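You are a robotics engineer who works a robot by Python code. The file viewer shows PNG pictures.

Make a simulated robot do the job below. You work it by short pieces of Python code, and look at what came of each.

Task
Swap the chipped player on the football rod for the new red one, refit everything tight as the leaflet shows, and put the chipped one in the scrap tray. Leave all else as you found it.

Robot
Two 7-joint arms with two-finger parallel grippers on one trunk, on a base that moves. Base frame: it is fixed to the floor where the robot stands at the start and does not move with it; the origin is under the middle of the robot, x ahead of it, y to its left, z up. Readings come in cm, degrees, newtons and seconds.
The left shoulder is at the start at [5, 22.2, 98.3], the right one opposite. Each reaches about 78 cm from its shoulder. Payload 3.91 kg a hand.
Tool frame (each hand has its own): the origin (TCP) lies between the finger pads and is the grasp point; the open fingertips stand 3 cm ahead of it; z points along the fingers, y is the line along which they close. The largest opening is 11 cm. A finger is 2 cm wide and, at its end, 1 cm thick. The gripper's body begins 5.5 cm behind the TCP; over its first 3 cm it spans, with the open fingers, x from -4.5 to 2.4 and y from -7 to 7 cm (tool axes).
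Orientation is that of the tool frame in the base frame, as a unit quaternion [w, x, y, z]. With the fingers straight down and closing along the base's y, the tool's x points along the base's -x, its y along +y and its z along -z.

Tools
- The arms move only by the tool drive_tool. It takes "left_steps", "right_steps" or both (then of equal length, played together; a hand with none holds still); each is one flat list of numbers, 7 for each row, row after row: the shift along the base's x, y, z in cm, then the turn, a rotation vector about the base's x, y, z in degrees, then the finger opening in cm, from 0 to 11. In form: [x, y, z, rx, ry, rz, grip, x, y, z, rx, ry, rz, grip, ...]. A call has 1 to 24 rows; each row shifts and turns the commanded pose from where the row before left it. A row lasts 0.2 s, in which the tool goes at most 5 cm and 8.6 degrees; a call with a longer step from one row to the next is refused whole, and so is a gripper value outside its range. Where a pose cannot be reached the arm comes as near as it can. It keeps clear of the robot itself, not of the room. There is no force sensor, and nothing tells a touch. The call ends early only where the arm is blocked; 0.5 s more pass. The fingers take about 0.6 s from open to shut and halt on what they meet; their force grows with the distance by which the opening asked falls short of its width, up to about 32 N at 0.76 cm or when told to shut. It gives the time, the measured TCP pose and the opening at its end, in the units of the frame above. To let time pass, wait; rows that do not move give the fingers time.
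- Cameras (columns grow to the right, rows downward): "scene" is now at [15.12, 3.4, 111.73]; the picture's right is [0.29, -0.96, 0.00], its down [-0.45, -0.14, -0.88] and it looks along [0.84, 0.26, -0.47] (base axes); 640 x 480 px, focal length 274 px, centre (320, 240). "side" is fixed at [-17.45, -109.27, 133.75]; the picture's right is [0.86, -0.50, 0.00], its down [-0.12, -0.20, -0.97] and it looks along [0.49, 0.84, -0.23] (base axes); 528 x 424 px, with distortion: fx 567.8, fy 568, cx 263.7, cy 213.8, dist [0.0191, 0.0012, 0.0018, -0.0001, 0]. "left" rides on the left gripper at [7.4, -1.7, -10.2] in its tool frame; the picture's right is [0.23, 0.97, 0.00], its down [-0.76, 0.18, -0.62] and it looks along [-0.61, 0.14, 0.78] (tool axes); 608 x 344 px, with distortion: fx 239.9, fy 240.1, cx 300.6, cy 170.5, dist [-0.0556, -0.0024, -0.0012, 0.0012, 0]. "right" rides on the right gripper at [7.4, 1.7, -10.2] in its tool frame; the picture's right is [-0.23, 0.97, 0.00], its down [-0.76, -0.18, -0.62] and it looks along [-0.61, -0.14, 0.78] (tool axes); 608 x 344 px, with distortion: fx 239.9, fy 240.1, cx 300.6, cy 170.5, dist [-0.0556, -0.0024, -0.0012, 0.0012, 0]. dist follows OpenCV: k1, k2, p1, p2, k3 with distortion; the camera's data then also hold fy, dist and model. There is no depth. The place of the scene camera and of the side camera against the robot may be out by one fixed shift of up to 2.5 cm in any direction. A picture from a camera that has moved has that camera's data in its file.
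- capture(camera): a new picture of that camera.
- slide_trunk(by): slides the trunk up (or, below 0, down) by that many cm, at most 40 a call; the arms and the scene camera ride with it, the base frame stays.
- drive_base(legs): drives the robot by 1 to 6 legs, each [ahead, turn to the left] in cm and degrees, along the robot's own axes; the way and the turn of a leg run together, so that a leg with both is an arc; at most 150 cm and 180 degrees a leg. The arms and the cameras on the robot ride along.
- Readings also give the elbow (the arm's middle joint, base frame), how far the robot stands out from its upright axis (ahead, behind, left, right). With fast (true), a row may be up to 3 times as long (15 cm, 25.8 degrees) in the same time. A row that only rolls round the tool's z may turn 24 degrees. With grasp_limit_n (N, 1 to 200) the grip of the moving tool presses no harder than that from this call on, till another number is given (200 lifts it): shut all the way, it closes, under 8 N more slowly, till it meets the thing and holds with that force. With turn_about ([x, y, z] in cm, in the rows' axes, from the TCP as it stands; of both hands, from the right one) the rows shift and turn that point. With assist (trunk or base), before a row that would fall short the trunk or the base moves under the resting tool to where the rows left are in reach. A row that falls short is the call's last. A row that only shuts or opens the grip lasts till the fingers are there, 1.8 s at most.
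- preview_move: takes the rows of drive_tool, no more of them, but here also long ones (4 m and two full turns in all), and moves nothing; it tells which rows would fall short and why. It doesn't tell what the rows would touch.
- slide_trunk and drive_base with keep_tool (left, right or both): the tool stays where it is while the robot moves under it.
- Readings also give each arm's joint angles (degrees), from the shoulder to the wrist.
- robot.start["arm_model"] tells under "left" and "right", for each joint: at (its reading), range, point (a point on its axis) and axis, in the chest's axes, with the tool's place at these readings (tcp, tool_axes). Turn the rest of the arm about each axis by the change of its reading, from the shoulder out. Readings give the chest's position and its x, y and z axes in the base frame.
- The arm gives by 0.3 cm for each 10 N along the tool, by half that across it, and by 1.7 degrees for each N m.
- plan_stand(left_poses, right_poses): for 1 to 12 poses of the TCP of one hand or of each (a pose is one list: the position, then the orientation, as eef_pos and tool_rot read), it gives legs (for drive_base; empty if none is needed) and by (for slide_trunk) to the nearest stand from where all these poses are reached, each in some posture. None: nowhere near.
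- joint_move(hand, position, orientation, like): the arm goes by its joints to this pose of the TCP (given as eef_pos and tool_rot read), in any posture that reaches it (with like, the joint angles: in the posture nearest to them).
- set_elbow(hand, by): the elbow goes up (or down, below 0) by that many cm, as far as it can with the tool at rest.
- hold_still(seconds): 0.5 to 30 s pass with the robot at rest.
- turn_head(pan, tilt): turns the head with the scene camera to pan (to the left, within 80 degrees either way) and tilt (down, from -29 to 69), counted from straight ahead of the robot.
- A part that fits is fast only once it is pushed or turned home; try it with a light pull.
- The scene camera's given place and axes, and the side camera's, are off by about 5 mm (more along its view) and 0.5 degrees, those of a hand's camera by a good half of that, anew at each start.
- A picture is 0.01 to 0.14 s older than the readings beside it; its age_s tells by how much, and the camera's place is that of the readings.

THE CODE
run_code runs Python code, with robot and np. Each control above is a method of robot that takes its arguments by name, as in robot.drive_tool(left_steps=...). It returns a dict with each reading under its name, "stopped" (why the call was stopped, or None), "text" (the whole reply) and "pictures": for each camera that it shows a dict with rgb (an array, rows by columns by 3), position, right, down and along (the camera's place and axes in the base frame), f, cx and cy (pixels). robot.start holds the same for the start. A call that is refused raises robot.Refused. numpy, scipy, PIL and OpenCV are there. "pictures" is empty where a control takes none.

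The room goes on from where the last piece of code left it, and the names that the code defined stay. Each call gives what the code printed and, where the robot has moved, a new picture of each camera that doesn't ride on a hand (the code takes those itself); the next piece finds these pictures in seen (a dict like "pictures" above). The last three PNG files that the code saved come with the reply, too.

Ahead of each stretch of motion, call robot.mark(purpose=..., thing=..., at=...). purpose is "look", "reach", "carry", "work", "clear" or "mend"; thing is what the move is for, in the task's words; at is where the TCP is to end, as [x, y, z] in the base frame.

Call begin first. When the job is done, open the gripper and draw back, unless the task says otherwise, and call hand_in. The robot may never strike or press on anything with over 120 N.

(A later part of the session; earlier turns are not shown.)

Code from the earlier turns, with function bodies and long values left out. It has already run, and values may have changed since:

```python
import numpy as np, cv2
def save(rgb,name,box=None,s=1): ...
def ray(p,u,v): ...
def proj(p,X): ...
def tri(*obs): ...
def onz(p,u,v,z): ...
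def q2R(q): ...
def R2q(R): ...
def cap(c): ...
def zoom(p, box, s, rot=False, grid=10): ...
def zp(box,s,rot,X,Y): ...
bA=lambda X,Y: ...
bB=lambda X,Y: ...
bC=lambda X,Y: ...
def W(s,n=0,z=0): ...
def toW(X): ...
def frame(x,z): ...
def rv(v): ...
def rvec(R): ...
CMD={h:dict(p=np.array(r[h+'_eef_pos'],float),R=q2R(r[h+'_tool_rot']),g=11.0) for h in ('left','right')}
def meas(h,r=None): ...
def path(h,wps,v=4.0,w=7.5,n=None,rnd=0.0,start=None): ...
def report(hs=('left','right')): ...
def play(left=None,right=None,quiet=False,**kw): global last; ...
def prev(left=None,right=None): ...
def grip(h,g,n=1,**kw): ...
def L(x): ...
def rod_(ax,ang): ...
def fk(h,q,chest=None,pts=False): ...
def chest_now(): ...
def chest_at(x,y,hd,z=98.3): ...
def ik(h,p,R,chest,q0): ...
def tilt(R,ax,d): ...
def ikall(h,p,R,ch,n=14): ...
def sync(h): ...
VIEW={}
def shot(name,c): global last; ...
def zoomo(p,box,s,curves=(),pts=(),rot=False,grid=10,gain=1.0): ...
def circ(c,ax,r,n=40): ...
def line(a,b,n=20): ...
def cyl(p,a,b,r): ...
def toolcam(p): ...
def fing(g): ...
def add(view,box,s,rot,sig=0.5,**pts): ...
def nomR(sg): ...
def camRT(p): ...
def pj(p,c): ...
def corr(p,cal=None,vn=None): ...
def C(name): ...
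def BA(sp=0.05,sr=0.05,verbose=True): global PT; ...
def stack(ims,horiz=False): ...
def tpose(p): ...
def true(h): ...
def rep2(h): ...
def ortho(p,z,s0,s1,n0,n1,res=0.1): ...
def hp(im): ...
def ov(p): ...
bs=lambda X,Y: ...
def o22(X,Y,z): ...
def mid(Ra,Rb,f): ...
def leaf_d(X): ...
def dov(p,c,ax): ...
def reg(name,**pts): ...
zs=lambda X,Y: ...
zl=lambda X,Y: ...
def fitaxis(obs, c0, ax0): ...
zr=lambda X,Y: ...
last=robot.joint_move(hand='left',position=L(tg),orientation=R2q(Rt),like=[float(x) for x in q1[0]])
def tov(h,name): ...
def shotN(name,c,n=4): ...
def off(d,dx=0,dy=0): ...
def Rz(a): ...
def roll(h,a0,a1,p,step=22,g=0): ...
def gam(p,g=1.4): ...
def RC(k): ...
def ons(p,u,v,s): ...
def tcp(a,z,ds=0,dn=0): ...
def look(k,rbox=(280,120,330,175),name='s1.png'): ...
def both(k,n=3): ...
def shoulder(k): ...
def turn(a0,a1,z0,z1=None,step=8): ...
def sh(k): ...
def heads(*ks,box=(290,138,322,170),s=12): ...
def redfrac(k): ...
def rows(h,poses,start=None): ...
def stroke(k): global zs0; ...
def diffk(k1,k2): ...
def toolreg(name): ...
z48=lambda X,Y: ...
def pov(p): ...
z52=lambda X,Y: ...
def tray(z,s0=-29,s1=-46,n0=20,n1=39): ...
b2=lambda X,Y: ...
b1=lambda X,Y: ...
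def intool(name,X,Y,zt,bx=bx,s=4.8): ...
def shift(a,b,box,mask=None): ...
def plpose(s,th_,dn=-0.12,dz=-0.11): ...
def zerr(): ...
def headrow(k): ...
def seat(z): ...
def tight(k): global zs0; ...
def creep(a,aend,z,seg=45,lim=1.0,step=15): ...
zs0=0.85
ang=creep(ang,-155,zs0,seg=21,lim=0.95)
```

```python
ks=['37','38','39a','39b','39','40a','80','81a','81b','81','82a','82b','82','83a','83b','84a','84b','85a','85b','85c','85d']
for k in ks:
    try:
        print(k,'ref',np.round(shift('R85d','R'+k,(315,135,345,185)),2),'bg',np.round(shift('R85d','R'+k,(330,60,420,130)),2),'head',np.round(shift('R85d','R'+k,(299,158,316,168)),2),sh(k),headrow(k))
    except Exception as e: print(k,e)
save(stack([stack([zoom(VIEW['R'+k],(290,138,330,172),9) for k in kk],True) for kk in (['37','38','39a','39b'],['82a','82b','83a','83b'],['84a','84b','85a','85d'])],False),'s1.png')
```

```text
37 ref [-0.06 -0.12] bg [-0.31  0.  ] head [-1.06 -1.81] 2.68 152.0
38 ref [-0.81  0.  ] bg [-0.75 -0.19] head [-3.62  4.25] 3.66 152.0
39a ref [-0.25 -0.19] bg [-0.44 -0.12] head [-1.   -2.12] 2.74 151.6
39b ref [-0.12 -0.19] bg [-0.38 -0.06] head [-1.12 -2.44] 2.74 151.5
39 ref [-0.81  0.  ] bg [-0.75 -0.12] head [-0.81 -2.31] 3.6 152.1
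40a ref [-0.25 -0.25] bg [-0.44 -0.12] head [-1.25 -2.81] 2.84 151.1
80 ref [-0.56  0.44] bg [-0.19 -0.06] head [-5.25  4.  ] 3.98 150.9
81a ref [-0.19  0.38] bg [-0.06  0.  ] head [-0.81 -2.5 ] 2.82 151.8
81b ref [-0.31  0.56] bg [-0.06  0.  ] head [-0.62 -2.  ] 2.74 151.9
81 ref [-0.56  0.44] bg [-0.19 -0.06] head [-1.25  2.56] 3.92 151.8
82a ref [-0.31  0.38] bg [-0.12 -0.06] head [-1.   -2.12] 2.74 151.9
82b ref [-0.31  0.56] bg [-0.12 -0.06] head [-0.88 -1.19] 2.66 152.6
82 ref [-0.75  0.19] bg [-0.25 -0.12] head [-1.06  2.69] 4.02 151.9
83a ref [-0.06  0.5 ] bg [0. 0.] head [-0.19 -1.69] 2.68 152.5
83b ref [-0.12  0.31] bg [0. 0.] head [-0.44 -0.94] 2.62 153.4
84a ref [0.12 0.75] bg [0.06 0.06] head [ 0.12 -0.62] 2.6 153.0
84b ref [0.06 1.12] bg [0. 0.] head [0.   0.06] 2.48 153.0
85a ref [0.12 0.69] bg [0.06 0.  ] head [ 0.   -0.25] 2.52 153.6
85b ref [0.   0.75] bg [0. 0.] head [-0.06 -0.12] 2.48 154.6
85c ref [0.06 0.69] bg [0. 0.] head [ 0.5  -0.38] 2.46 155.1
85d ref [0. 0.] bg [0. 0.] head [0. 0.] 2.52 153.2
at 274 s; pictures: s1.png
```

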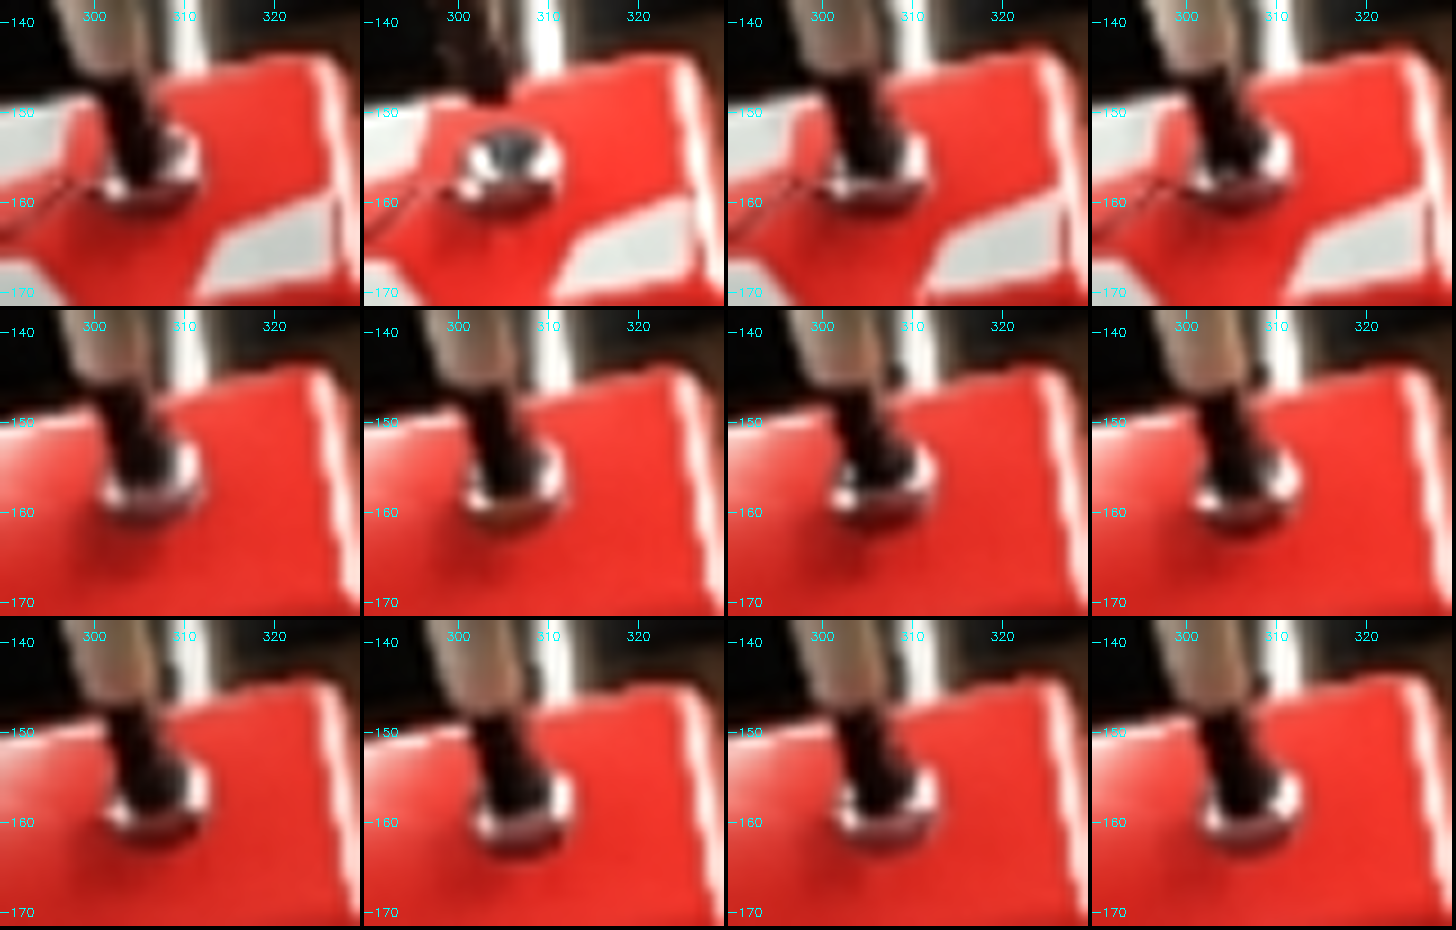

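```python
ks=['31','32','33','34','35','36','37']
for k in ks:
    try:
        print(k,'ref',np.round(shift('R85d','R'+k,(315,135,345,185)),2),'bg',np.round(shift('R85d','R'+k,(330,60,420,130)),2),'head',np.round(shift('R85d','R'+k,(299,158,316,168)),2),sh(k),headrow(k))
    except Exception as e: print(k,e)
save(stack([stack([zoom(VIEW['R'+k],(290,138,330,172),9) for k in kk],True) for kk in (['31','32','33','34'],['35','36','37','85d'])],False),'s1.png')
save(stack([stack([zoom(VIEW['L'+k],(270,40,336,140),5,True) for k in kk],True) for kk in (['34','35','36','37'],['83b','84b','85a','85d'])],False),'s2.png')
import __main__
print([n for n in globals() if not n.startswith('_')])
```

```text
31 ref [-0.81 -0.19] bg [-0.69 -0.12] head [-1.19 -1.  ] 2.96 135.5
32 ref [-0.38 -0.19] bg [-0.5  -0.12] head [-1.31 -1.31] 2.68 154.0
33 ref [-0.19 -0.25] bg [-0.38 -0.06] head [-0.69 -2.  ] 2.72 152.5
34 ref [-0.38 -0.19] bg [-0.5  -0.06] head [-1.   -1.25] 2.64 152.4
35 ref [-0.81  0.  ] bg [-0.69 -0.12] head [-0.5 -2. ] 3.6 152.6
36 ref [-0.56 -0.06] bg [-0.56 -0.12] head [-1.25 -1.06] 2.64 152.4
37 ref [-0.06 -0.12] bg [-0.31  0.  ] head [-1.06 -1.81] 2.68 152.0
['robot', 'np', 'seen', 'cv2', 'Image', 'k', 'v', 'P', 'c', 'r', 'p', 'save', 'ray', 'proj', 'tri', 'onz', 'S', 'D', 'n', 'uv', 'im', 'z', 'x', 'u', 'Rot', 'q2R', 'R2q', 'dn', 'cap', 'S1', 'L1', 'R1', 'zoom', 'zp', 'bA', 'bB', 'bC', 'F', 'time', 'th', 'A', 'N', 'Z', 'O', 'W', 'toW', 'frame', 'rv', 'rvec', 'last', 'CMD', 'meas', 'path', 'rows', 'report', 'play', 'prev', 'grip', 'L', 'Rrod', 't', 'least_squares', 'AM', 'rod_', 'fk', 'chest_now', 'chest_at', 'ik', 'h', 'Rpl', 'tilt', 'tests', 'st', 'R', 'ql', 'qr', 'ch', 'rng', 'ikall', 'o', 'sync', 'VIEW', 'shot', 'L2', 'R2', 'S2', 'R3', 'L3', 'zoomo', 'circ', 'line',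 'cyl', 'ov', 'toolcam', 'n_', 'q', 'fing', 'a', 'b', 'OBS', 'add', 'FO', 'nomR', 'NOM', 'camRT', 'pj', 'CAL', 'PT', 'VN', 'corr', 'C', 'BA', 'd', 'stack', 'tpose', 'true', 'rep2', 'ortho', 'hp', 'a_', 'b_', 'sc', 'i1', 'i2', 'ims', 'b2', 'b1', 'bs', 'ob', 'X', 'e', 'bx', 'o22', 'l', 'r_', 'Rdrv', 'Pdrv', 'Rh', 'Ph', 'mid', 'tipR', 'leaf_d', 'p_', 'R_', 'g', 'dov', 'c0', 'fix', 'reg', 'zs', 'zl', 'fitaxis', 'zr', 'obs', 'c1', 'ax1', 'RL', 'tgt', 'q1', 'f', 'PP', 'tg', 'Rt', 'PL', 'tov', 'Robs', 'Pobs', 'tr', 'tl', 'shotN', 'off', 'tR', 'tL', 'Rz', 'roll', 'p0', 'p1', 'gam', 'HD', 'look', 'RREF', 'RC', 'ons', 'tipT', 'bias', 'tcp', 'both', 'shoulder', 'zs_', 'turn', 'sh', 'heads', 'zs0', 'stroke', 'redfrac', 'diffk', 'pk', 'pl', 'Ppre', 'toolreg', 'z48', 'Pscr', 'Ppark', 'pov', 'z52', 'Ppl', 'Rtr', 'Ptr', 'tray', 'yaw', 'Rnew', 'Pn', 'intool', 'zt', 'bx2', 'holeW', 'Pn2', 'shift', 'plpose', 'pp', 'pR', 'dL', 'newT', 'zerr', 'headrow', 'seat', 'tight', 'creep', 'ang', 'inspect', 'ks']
at 274 s; pictures: s1.png, s2.png
```

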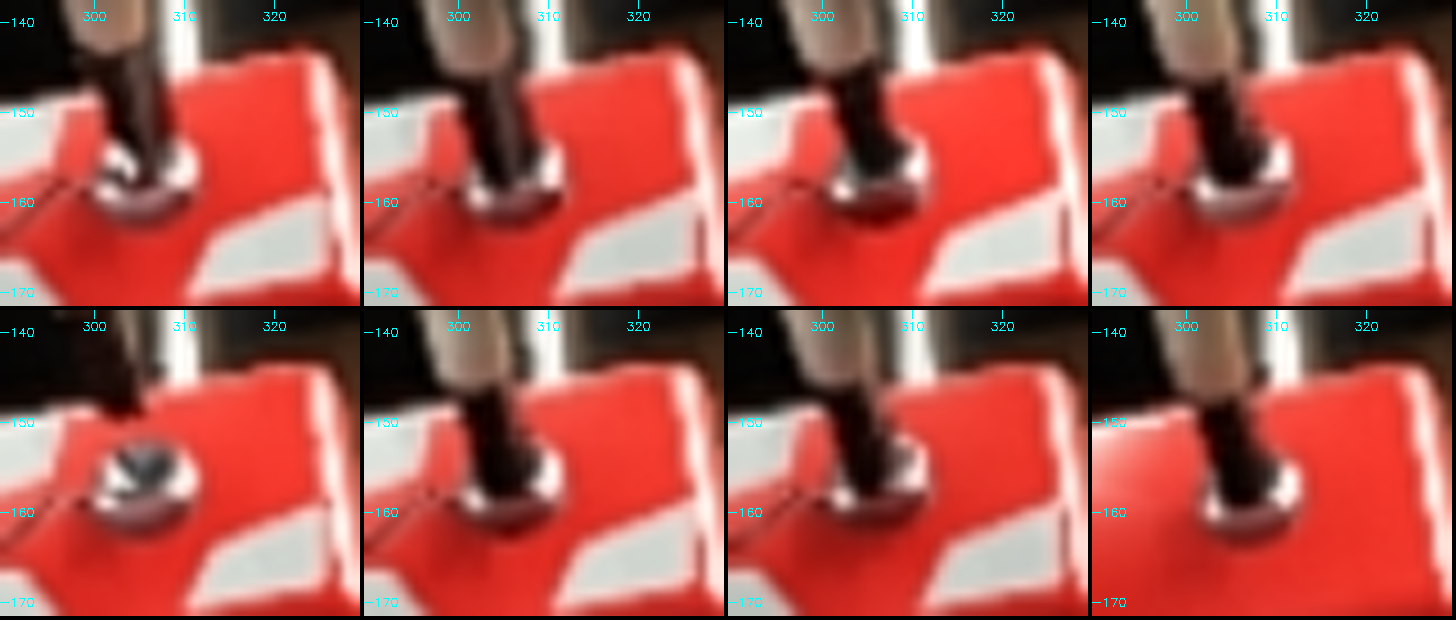

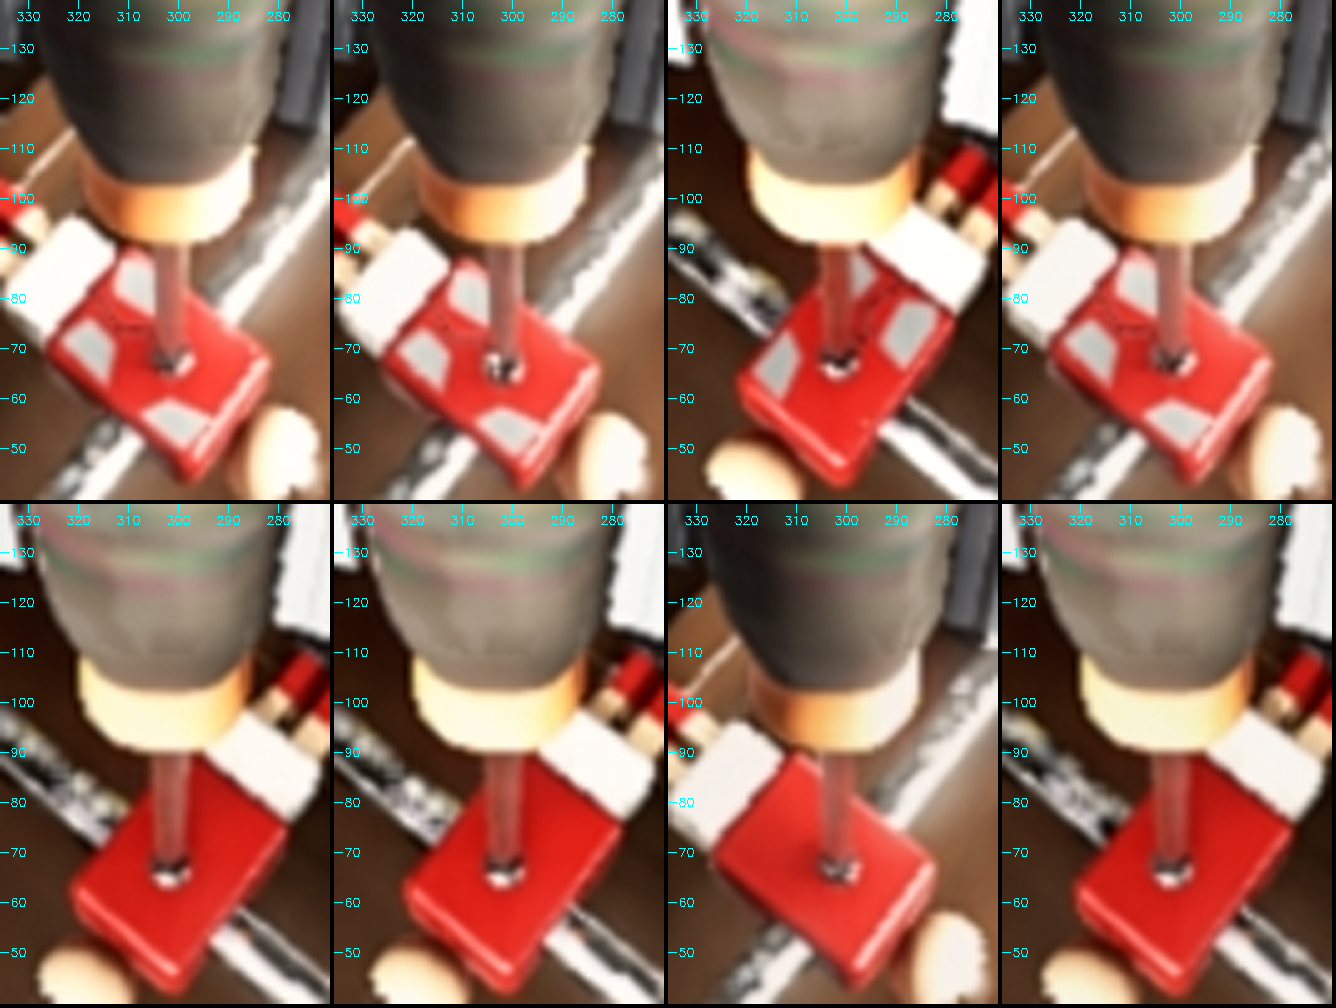

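```python
save(stack([stack([zoom(VIEW['R'+k],(200,105,380,215),4) for k in kk],True) for kk in (['36','83b'],['84b','85d'])],False),'s1.png')
bxs={'feet':(205,150,240,190),'shorts':(255,148,285,190),'topedge':(283,146,299,156),'corner':(315,138,335,155),'rside':(320,155,335,185),'head':(335,135,372,180),'bottom':(285,172,325,195)}
for k in ['34','36','37','39b','80','81b','82b','83b','84a','84b','85a','85b','85c']:
    print(k,{n:shift('R85d','R'+k,b) for n,b in bxs.items()})
```

```text
34 {'feet': (0.0, -0.06), 'shorts': (-0.62, -0.12), 'topedge': (-0.44, -0.25), 'corner': (-0.25, -0.44), 'rside': (-0.44, -0.38), 'head': (-0.12, -0.12), 'bottom': (-0.56, 0.19)}
36 {'feet': (-0.06, 0.0), 'shorts': (-0.94, -0.06), 'topedge': (-0.56, -0.19), 'corner': (-0.31, -0.25), 'rside': (-0.62, -0.19), 'head': (-0.31, -0.06), 'bottom': (-0.69, 0.31)}
37 {'feet': (0.06, -0.12), 'shorts': (-0.25, -0.12), 'topedge': (0.0, -0.19), 'corner': (0.0, -0.19), 'rside': (-0.06, -0.38), 'head': (0.0, -0.12), 'bottom': (-0.12, 0.25)}
39b {'feet': (0.0, -0.06), 'shorts': (-0.38, -0.19), 'topedge': (-0.06, -0.31), 'corner': (0.0, -0.44), 'rside': (-0.12, -0.5), 'head': (0.06, -0.12), 'bottom': (-0.19, 0.19)}
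80 {'feet': (-0.19, 0.25), 'shorts': (-0.94, 0.38), 'topedge': (-1.06, 0.44), 'corner': (-0.44, 0.31), 'rside': (-0.62, 0.56), 'head': (-0.38, 0.62), 'bottom': (-0.5, 0.69)}
81b {'feet': (-0.06, 0.25), 'shorts': (-0.38, 0.44), 'topedge': (0.0, 0.31), 'corner': (-0.19, 0.25), 'rside': (-0.25, 0.88), 'head': (-0.12, 0.75), 'bottom': (-0.19, 0.88)}
82b {'feet': (-0.06, 0.19), 'shorts': (-0.38, 0.44), 'topedge': (-0.06, 0.38), 'corner': (-0.25, 0.31), 'rside': (-0.25, 0.94), 'head': (-0.19, 0.69), 'bottom': (-0.12, 0.94)}
83b {'feet': (-0.06, 0.19), 'shorts': (-0.19, 0.25), 'topedge': (-0.5, 0.31), 'corner': (0.0, 0.19), 'rside': (-0.12, 0.5), 'head': (0.0, 0.5), 'bottom': (0.0, 0.56)}
84a {'feet': (-0.06, 0.31), 'shorts': (-0.06, 0.56), 'topedge': (-0.06, 0.56), 'corner': (0.12, 0.44), 'rside': (0.12, 0.88), 'head': (0.19, 0.88), 'bottom': (0.25, 0.88)}
84b {'feet': (-0.06, 0.62), 'shorts': (-0.06, 0.94), 'topedge': (-0.25, 1.0), 'corner': (0.12, 1.0), 'rside': (0.06, 1.25), 'head': (0.12, 1.19), 'bottom': (0.12, 1.12)}
85a {'feet': (0.0, 0.31), 'shorts': (0.0, 0.56), 'topedge': (0.0, 0.5), 'corner': (0.12, 0.31), 'rside': (0.19, 0.88), 'head': (0.25, 0.88), 'bottom': (0.31, 0.88)}
85b {'feet': (-0.06, 0.31), 'shorts': (-0.12, 0.75), 'topedge': (0.19, 0.56), 'corner': (0.06, 0.5), 'rside': (0.06, 0.88), 'head': (0.12, 0.88), 'bottom': (0.12, 0.94)}
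85c {'feet': (0.0, 0.25), 'shorts': (-0.06, 0.69), 'topedge': (0.19, 0.56), 'corner': (0.12, 0.44), 'rside': (0.12, 0.88), 'head': (0.12, 0.88), 'bottom': (0.12, 0.94)}
at 274 s; pictures: s1.png
```

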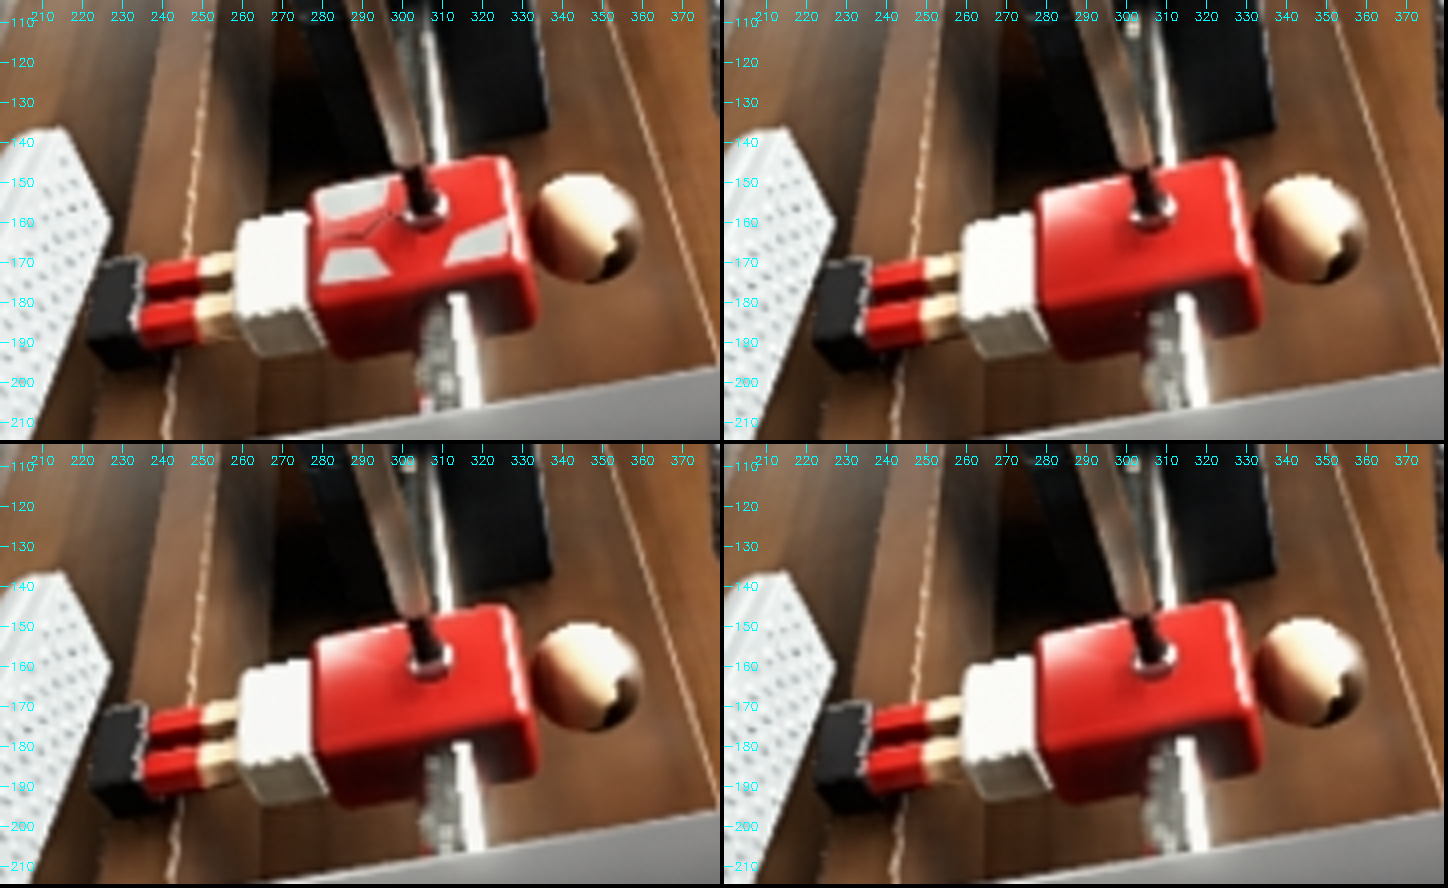

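```python
print(last['text'])
print([ (j['at'],j['range']) for j in robot.start['arm_model']['left']['joints']] if 'joints' in robot.start['arm_model']['left'] else robot.start['arm_model']['left'])
```

```text
time_s: 273.6
left_eef_pos: [73.79, 32.33, 106.4]
left_tool_rot: [0.0, 0.986, 0.165, 0.001]
left_grip_width: 2.89
left_joint angles: [113.6, 36.9, -89.1, 96.8, 110.9, -102.5, -102.1]
left_elbow: [57.77, 55.3, 118.48]
right_eef_pos: [73.36, 28.3, 93.26]
right_tool_rot: [-0.417, 0.581, 0.517, 0.471]
right_grip_width: 9.98
right_joint angles: [80.6, 29.0, -100.7, 106.7, -20.9, 0.0, -81.7]
right_elbow: [65.93, -17.97, 103.55]
left joints allow a turn about the tool's z of: [70.0, -300.0]
trunk travel left (down, up): [-32.5, 15.7]
robot x, y, heading: [32.59, 15.64, 3.5]
stands out: [51.8, 29.3, 44.6, 41.0]
chest position: [32.34, 15.22, 108.45]
chest axes: [[0.9983, 0.059, 0.0008], [-0.059, 0.9983, 0.0002], [-0.0007, -0.0002, 1.0]]
head pan, tilt: [17.0, 28.3]
{'at': [13.92, 123.77, 13.82, 110.0, 131.91, -102.47, 24.72], 'range': [[-66.0, 170.0], [-23.0, 147.0], [-147.0, 147.0], [2.0, 144.0], [-164.0, 164.0], [-115.0, 115.0], [-172.0, 172.0]], 'point': [[5.0, 15.78, 0.0], [5.0, 22.22, 0.0], [3.81, 29.65, 4.82], [2.81, 46.7, 16.91], [11.34, 44.4, 20.21], [28.71, 36.39, 24.44], [28.71, 36.39, 18.94]], 'axis': [[0.0, -1.0, 0.0], [0.9706, 0.0, 0.2405], [0.1337, -0.8313, -0.5395], [0.426, 0.5397, -0.7261], [-0.8866, 0.409, -0.216], [-0.4188, -0.9081, -0.0008], [-0.0005, -0.0007, 1.0]], 'slides': [False, False, False, False, False, False, False], 'tcp': [28.71, 36.4, 5.44], 'tool_axes': [[-1.0, 0.0006, -0.0005], [0.0006, 1.0, 0.0007], [0.0005, 0.0007, -1.0]]}
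at 274 s; pictures: none, as the robot has not moved
```

```python
for i in range(4):
    ang=creep(ang,ang-15,zs0,seg=15,lim=1.2)
    k='86'+'abcd'[i];both(k)
    print('   ',k,sh(k),'player',shift('R85d','R'+k,(335,135,372,180)),'head',shift('R85d','R'+k,(299,158,316,168)),last['left_joint angles'] if 'left_joint angles' in last else '')
    if zerr()>1.3: break
look(k)
heads('85d',*['86'+c for c in 'abcd'[:i+1]],s=8)
```

```text
a -170 twist 0.63 0.74 dz 0.45 grip 2.89
    86a 2.5 player (0.06, 0.0) head (-0.25, -0.38) [111.9, 36.9, -86.8, 96.8, 109.8, -103.8, -116.5]
a -185 twist 0.84 0.74 dz 0.45 grip 2.89
    86b 2.48 player (0.12, 0.25) head (-0.12, 0.62) [112.2, 36.7, -86.7, 96.3, 110.1, -104.2, -131.5]
a -200 twist 0.97 0.89 dz 0.45 grip 2.89
    86c 2.48 player (-0.06, -0.06) head (0.06, -0.12) [110.6, 36.5, -84.5, 96.2, 109.0, -105.5, -145.9]
a -215 twist 0.91 0.95 dz 0.45 grip 2.89
    86d 2.48 player (0.0, -0.56) head (0.38, -0.69) [109.7, 36.6, -83.9, 96.4, 108.5, -105.8, -160.8]
at 276 s; pictures: scene, side, s1.png, s2.png
```

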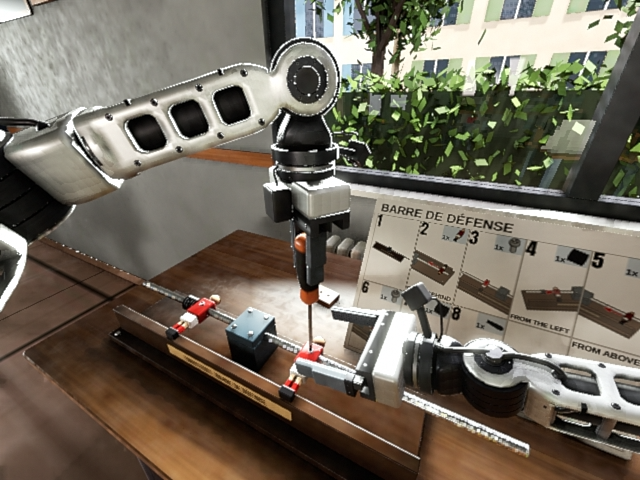

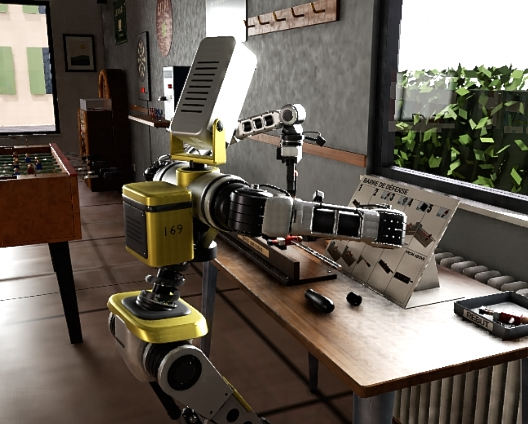

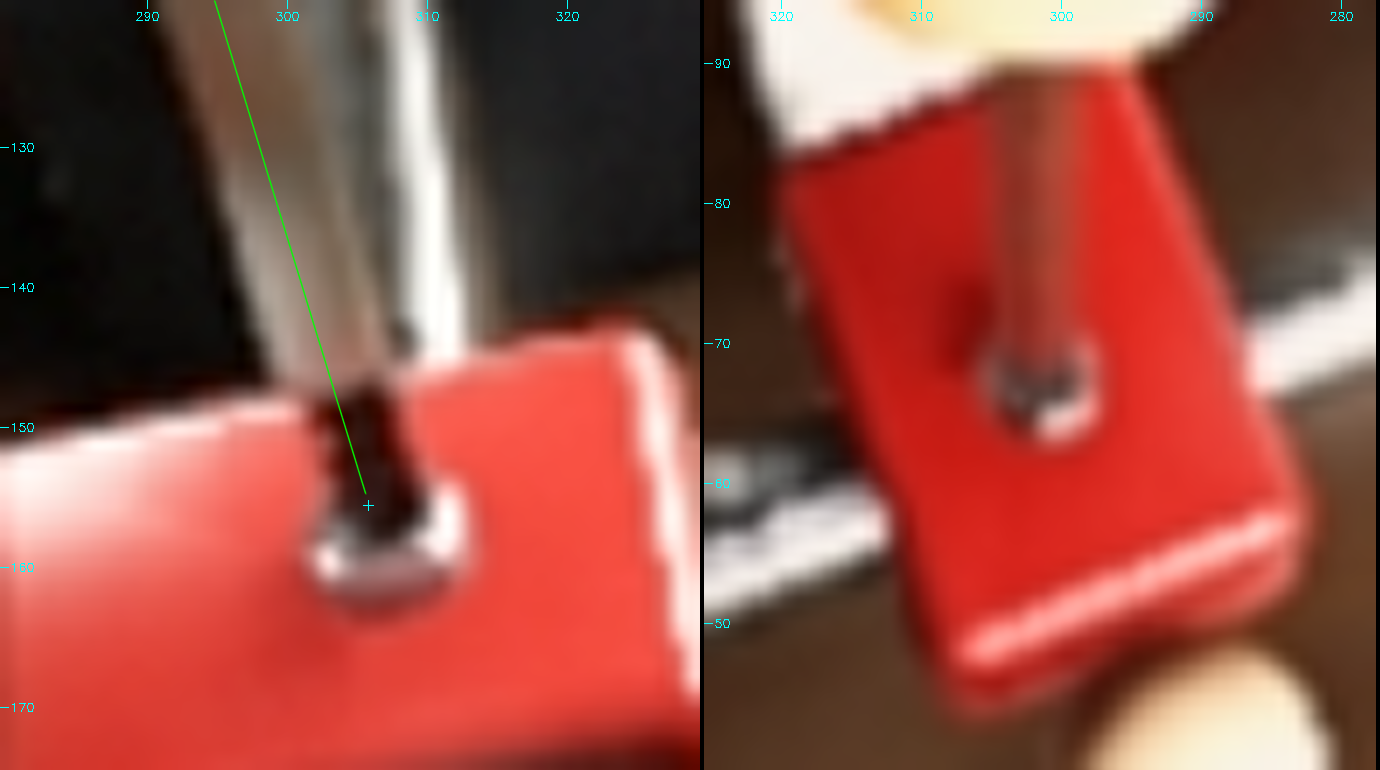

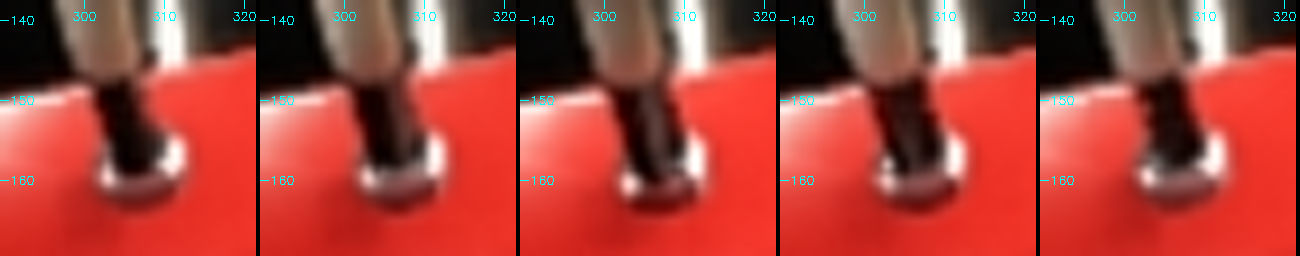

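```python
play(left=[(tcp(-213,zs0+d),Rz(-213),0) for d in (0.5,1.1,1.4)],quiet=True)
both('87')
print('player',shift('R35','R87',(335,135,372,180)),'bg',shift('R35','R87',(330,60,420,130)),'head',shift('R35','R87',(298,150,316,168)),headrow('87'),headrow('35'))
save(stack([zoom(VIEW['R'+k],(290,138,330,172),9) for k in ['30','35','38','87']],True),'s1.png')
save(stack([zoom(VIEW['L'+k],(285,50,320,85),10,True) for k in ['30','35','38','87']],True),'s2.png')
```

```text
player (0.12, 0.0) bg (0.5, 0.06) head (0.81, 1.62) 154.7 152.6
at 277 s; pictures: scene, side, s1.png, s2.png
```

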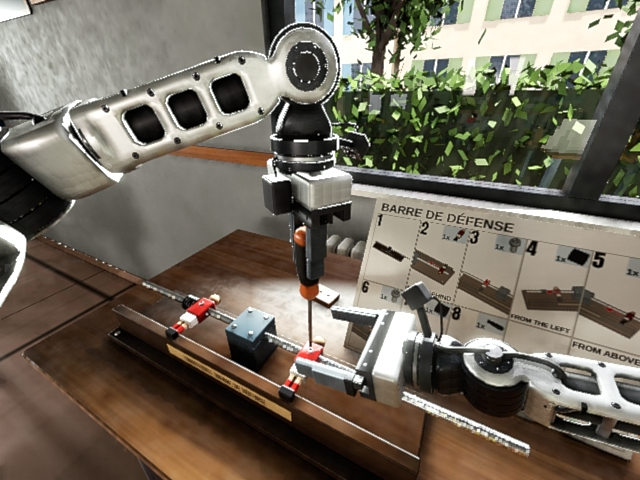

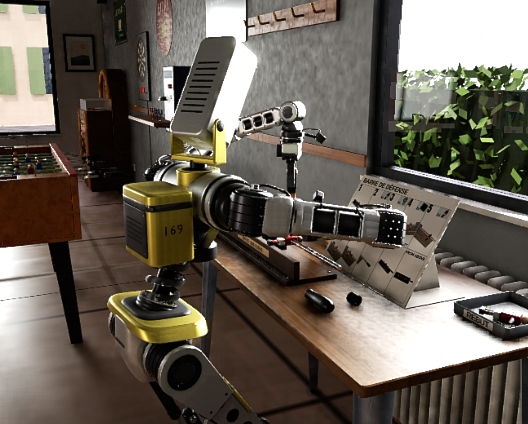

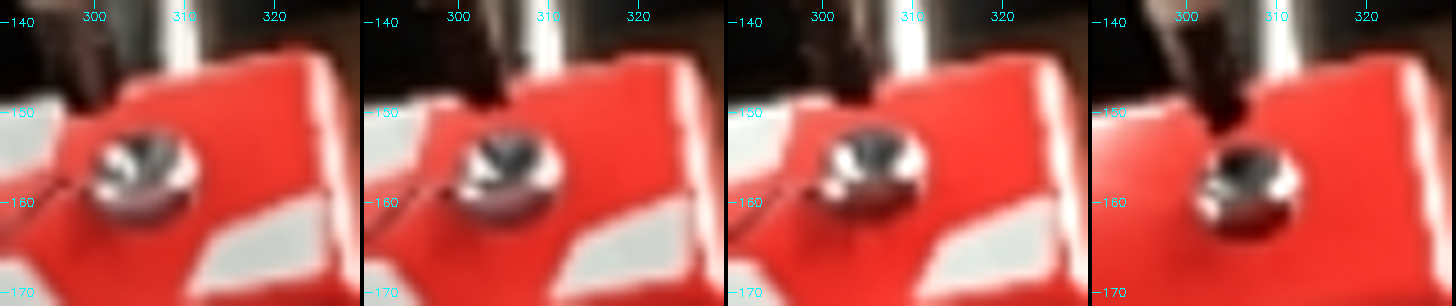

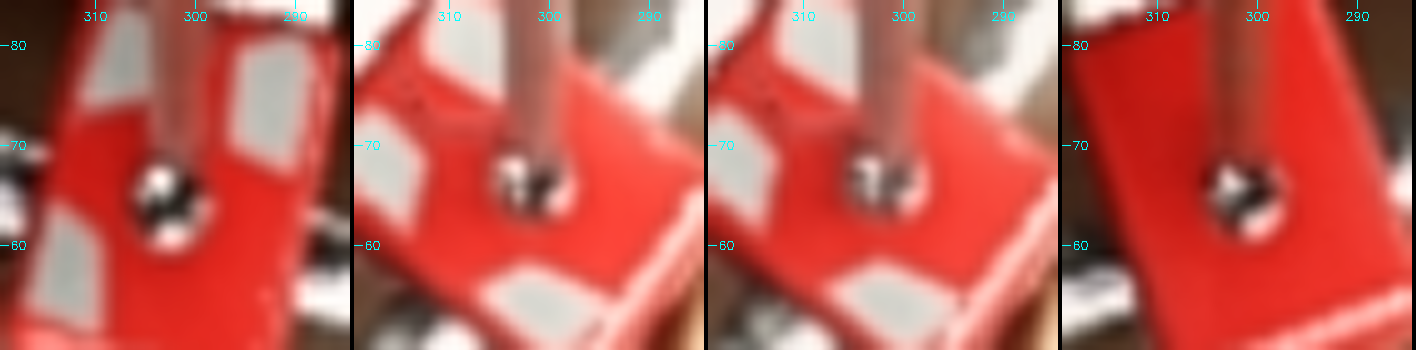

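```python
zl=zs0+1.4;zs0=0.72;a0=-213+180+2
play(left=turn(-213,a0,zl,step=22)+[(tcp(a0,zs0+d),Rz(a0),0) for d in (1.05,0.65,0.3,0)],quiet=True);ang=a0
both('88');print(sh('88'),'dz',round(float(meas('left')[0][2]-CMD['left']['p'][2]),2),zerr())
ks=['88']
if sh('88')<2.62:
    for i in range(3):
        ang=creep(ang,ang-15,zs0,seg=15,lim=1.2)
        k='88'+'abcd'[i];both(k);ks.append(k)
        print('   ',k,sh(k),'player',shift('R85d','R'+k,(335,135,372,180)),'head',shift('R85d','R'+k,(299,158,316,168)))
        if zerr()>1.6 or sh(k)>2.62: break
look(ks[-1])
heads(*ks,s=9)
```

```text
2.46 dz 0.59 0.42
a -46 twist 1.28 1.29 dz 0.59 grip 2.89
    88a 2.48 player (0.06, -0.25) head (0.75, -0.25)
a -61 twist 1.45 1.39 dz 0.69 grip 2.89
    88b 2.46 player (0.06, -0.25) head (0.38, -0.38)
a -76 twist 1.29 1.18 dz 0.69 grip 2.89
    88c 2.52 player (-0.06, -0.31) head (0.0, -0.12)
at 282 s; pictures: scene, side, s1.png, s2.png
```

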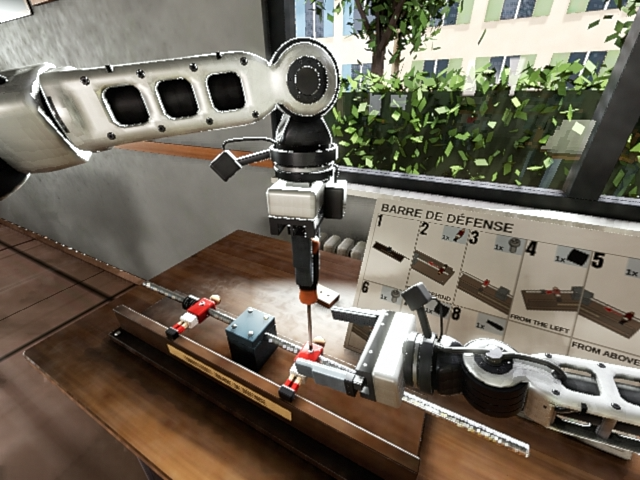

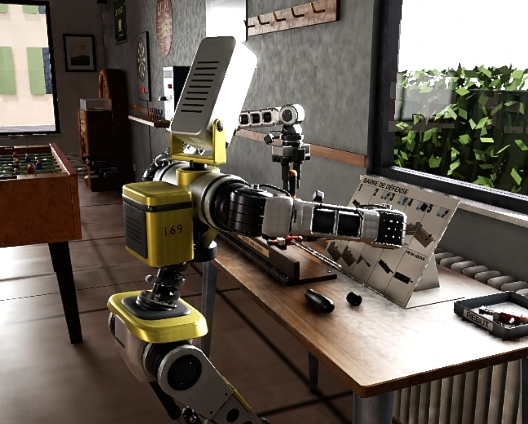

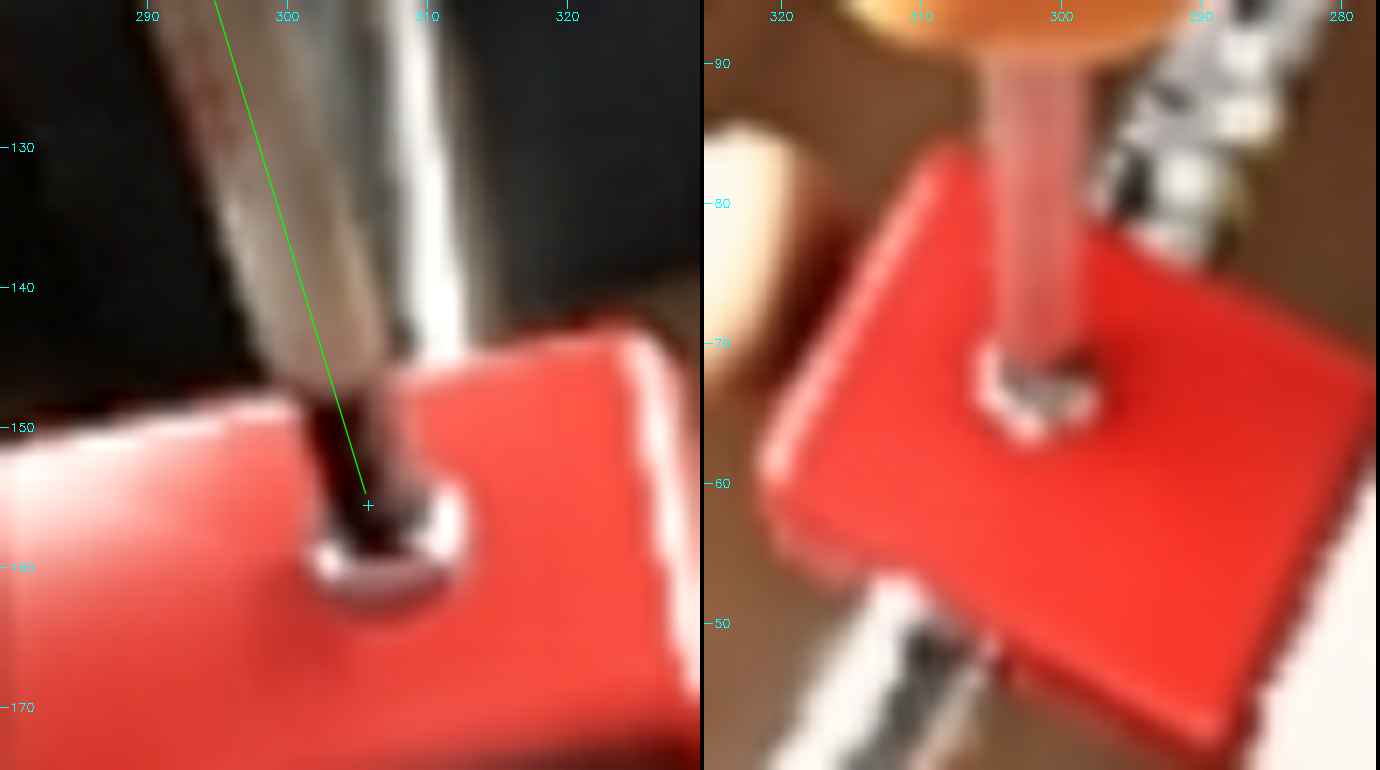

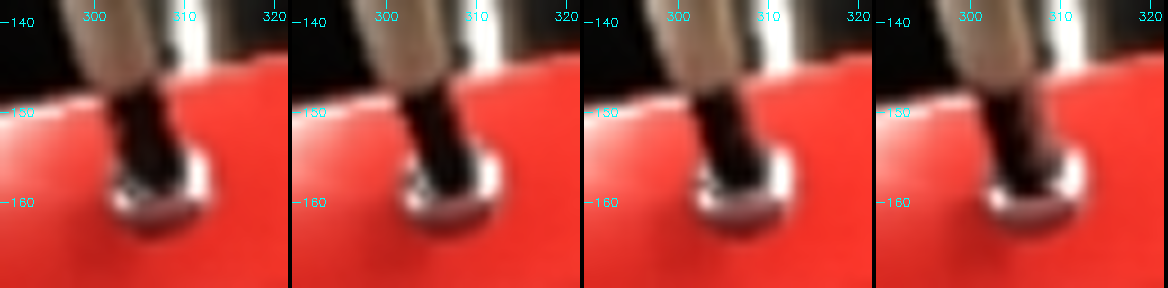

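```python
shotN('R88c','right',8);shotN('L88c','left',8)
rowsK=[['85c','86d','88','88a'],['88b','88c','86a','85d']]
save(stack([stack([zoom(VIEW['R'+k],(298,146,316,166),20) for k in kk],True) for kk in rowsK],False),'s1.png')
save(stack([stack([zoom(VIEW['L'+k],(293,58,311,76),20,True) for k in kk],True) for kk in rowsK],False),'s2.png')
save(stack([zoom(VIEW['L'+k],(250,85,352,260),4,True) for k in ['85c','88','88c']],True),'s3.png')
```

```text
at 282 s; pictures: s1.png, s2.png, s3.png
```

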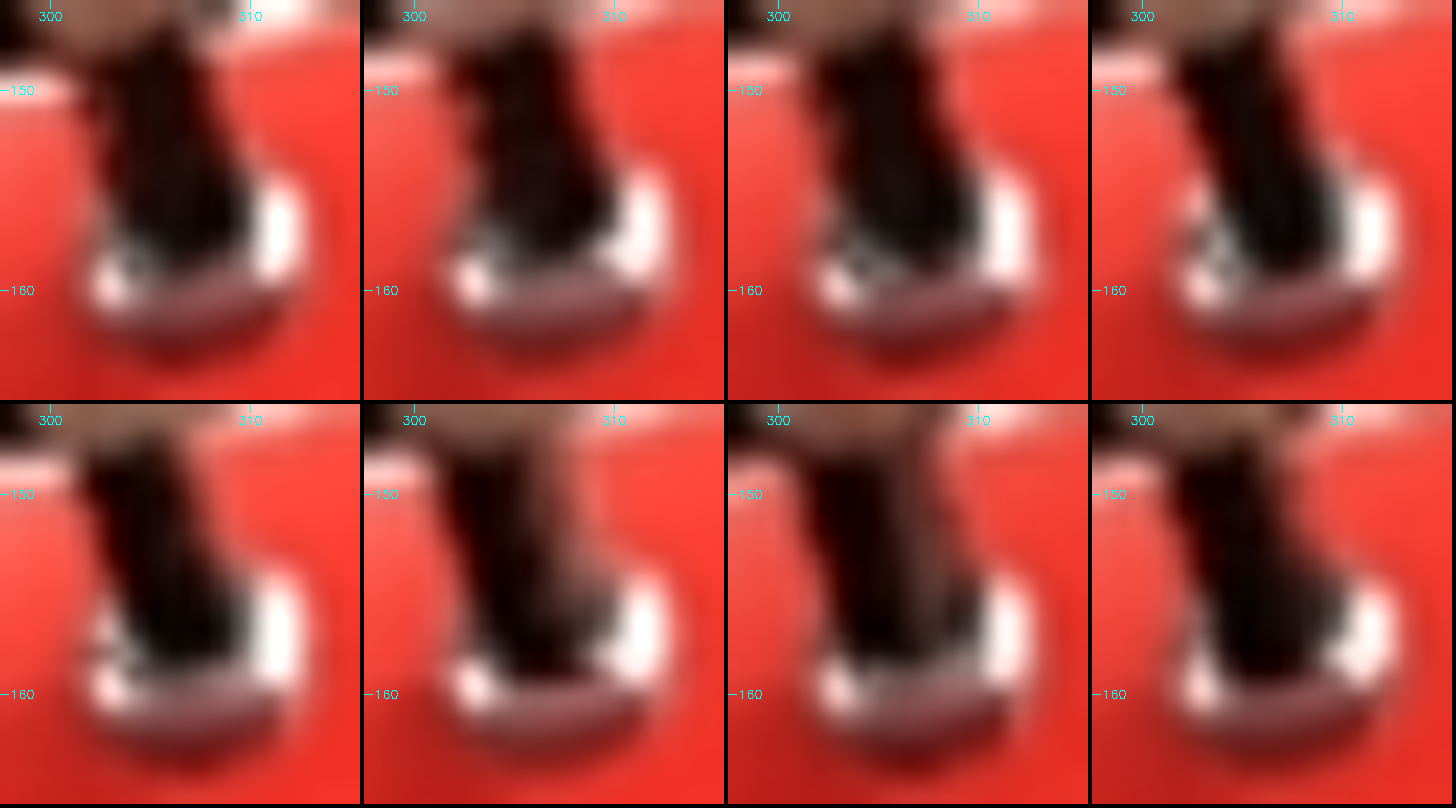

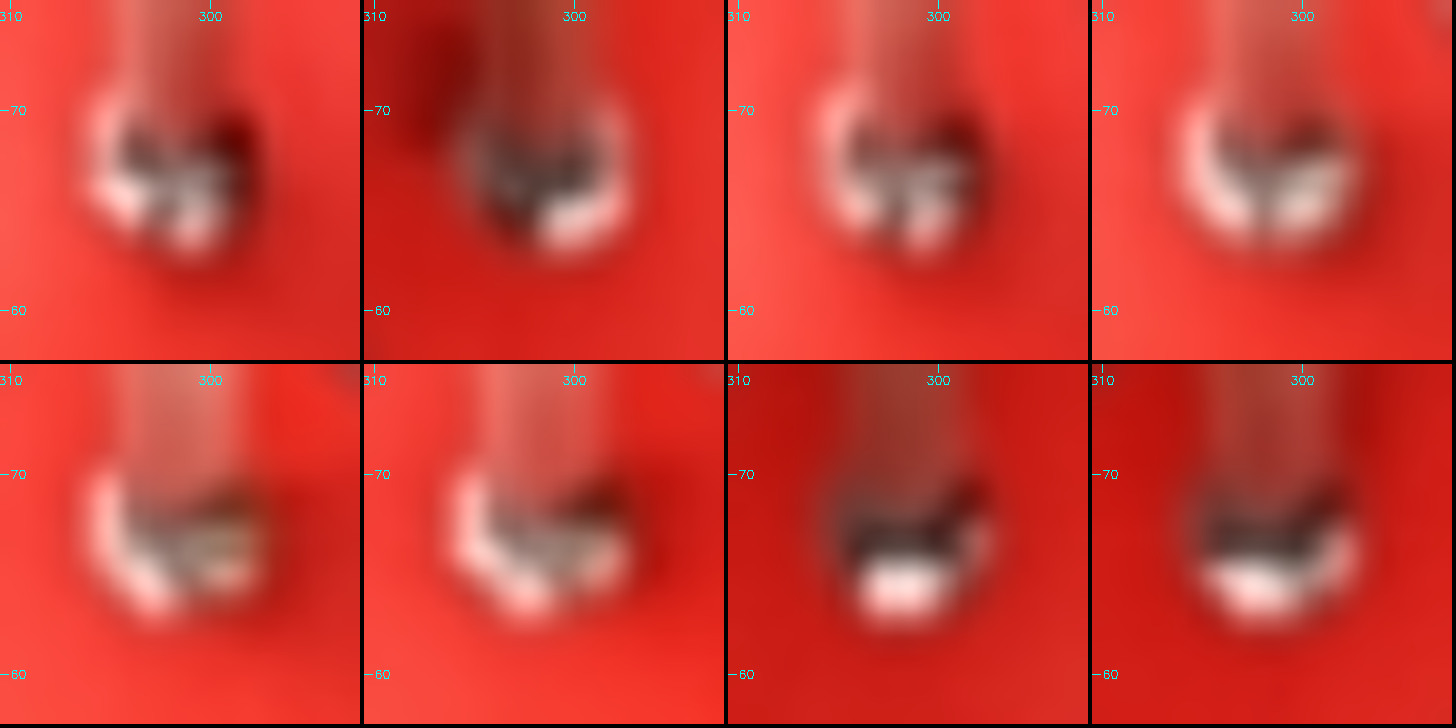

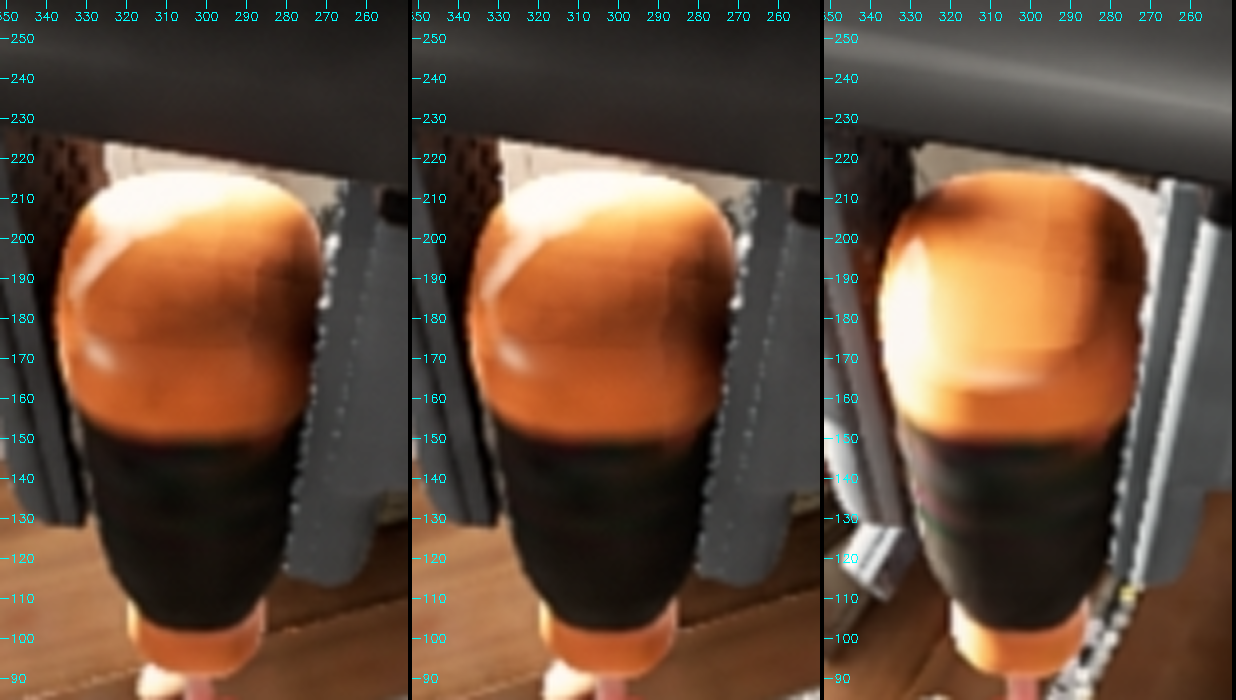

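```python
ks=['88c']
for i in range(3):
    ang=creep(ang,ang-15,zs0,seg=15,lim=1.2)
    k='89'+'abcd'[i];both(k);ks.append(k)
    print('   ',k,sh(k),'player',shift('R85d','R'+k,(335,135,372,180)),'head',shift('R85d','R'+k,(299,158,316,168)))
    if zerr()>2.0 or sh(k)>2.6 or last['left_grip_width']>2.96: break
look(ks[-1])
save(stack([zoom(VIEW['R'+k],(298,142,316,166),20) for k in ks],True),'s2.png')
```

```text
a -91 twist 1.38 1.34 dz 0.69 grip 2.89
    89a 2.5 player (0.0, -0.12) head (-0.06, -0.25)
a -106 twist 1.59 1.66 dz 0.69 grip 2.89
    89b 2.48 player (0.06, 0.0) head (0.0, 0.0)
a -121 twist 1.47 1.55 dz 0.69 grip 2.89
    89c 2.48 player (0.0, 0.0) head (0.5, -0.12)
at 283 s; pictures: scene, side, s1.png, s2.png
```

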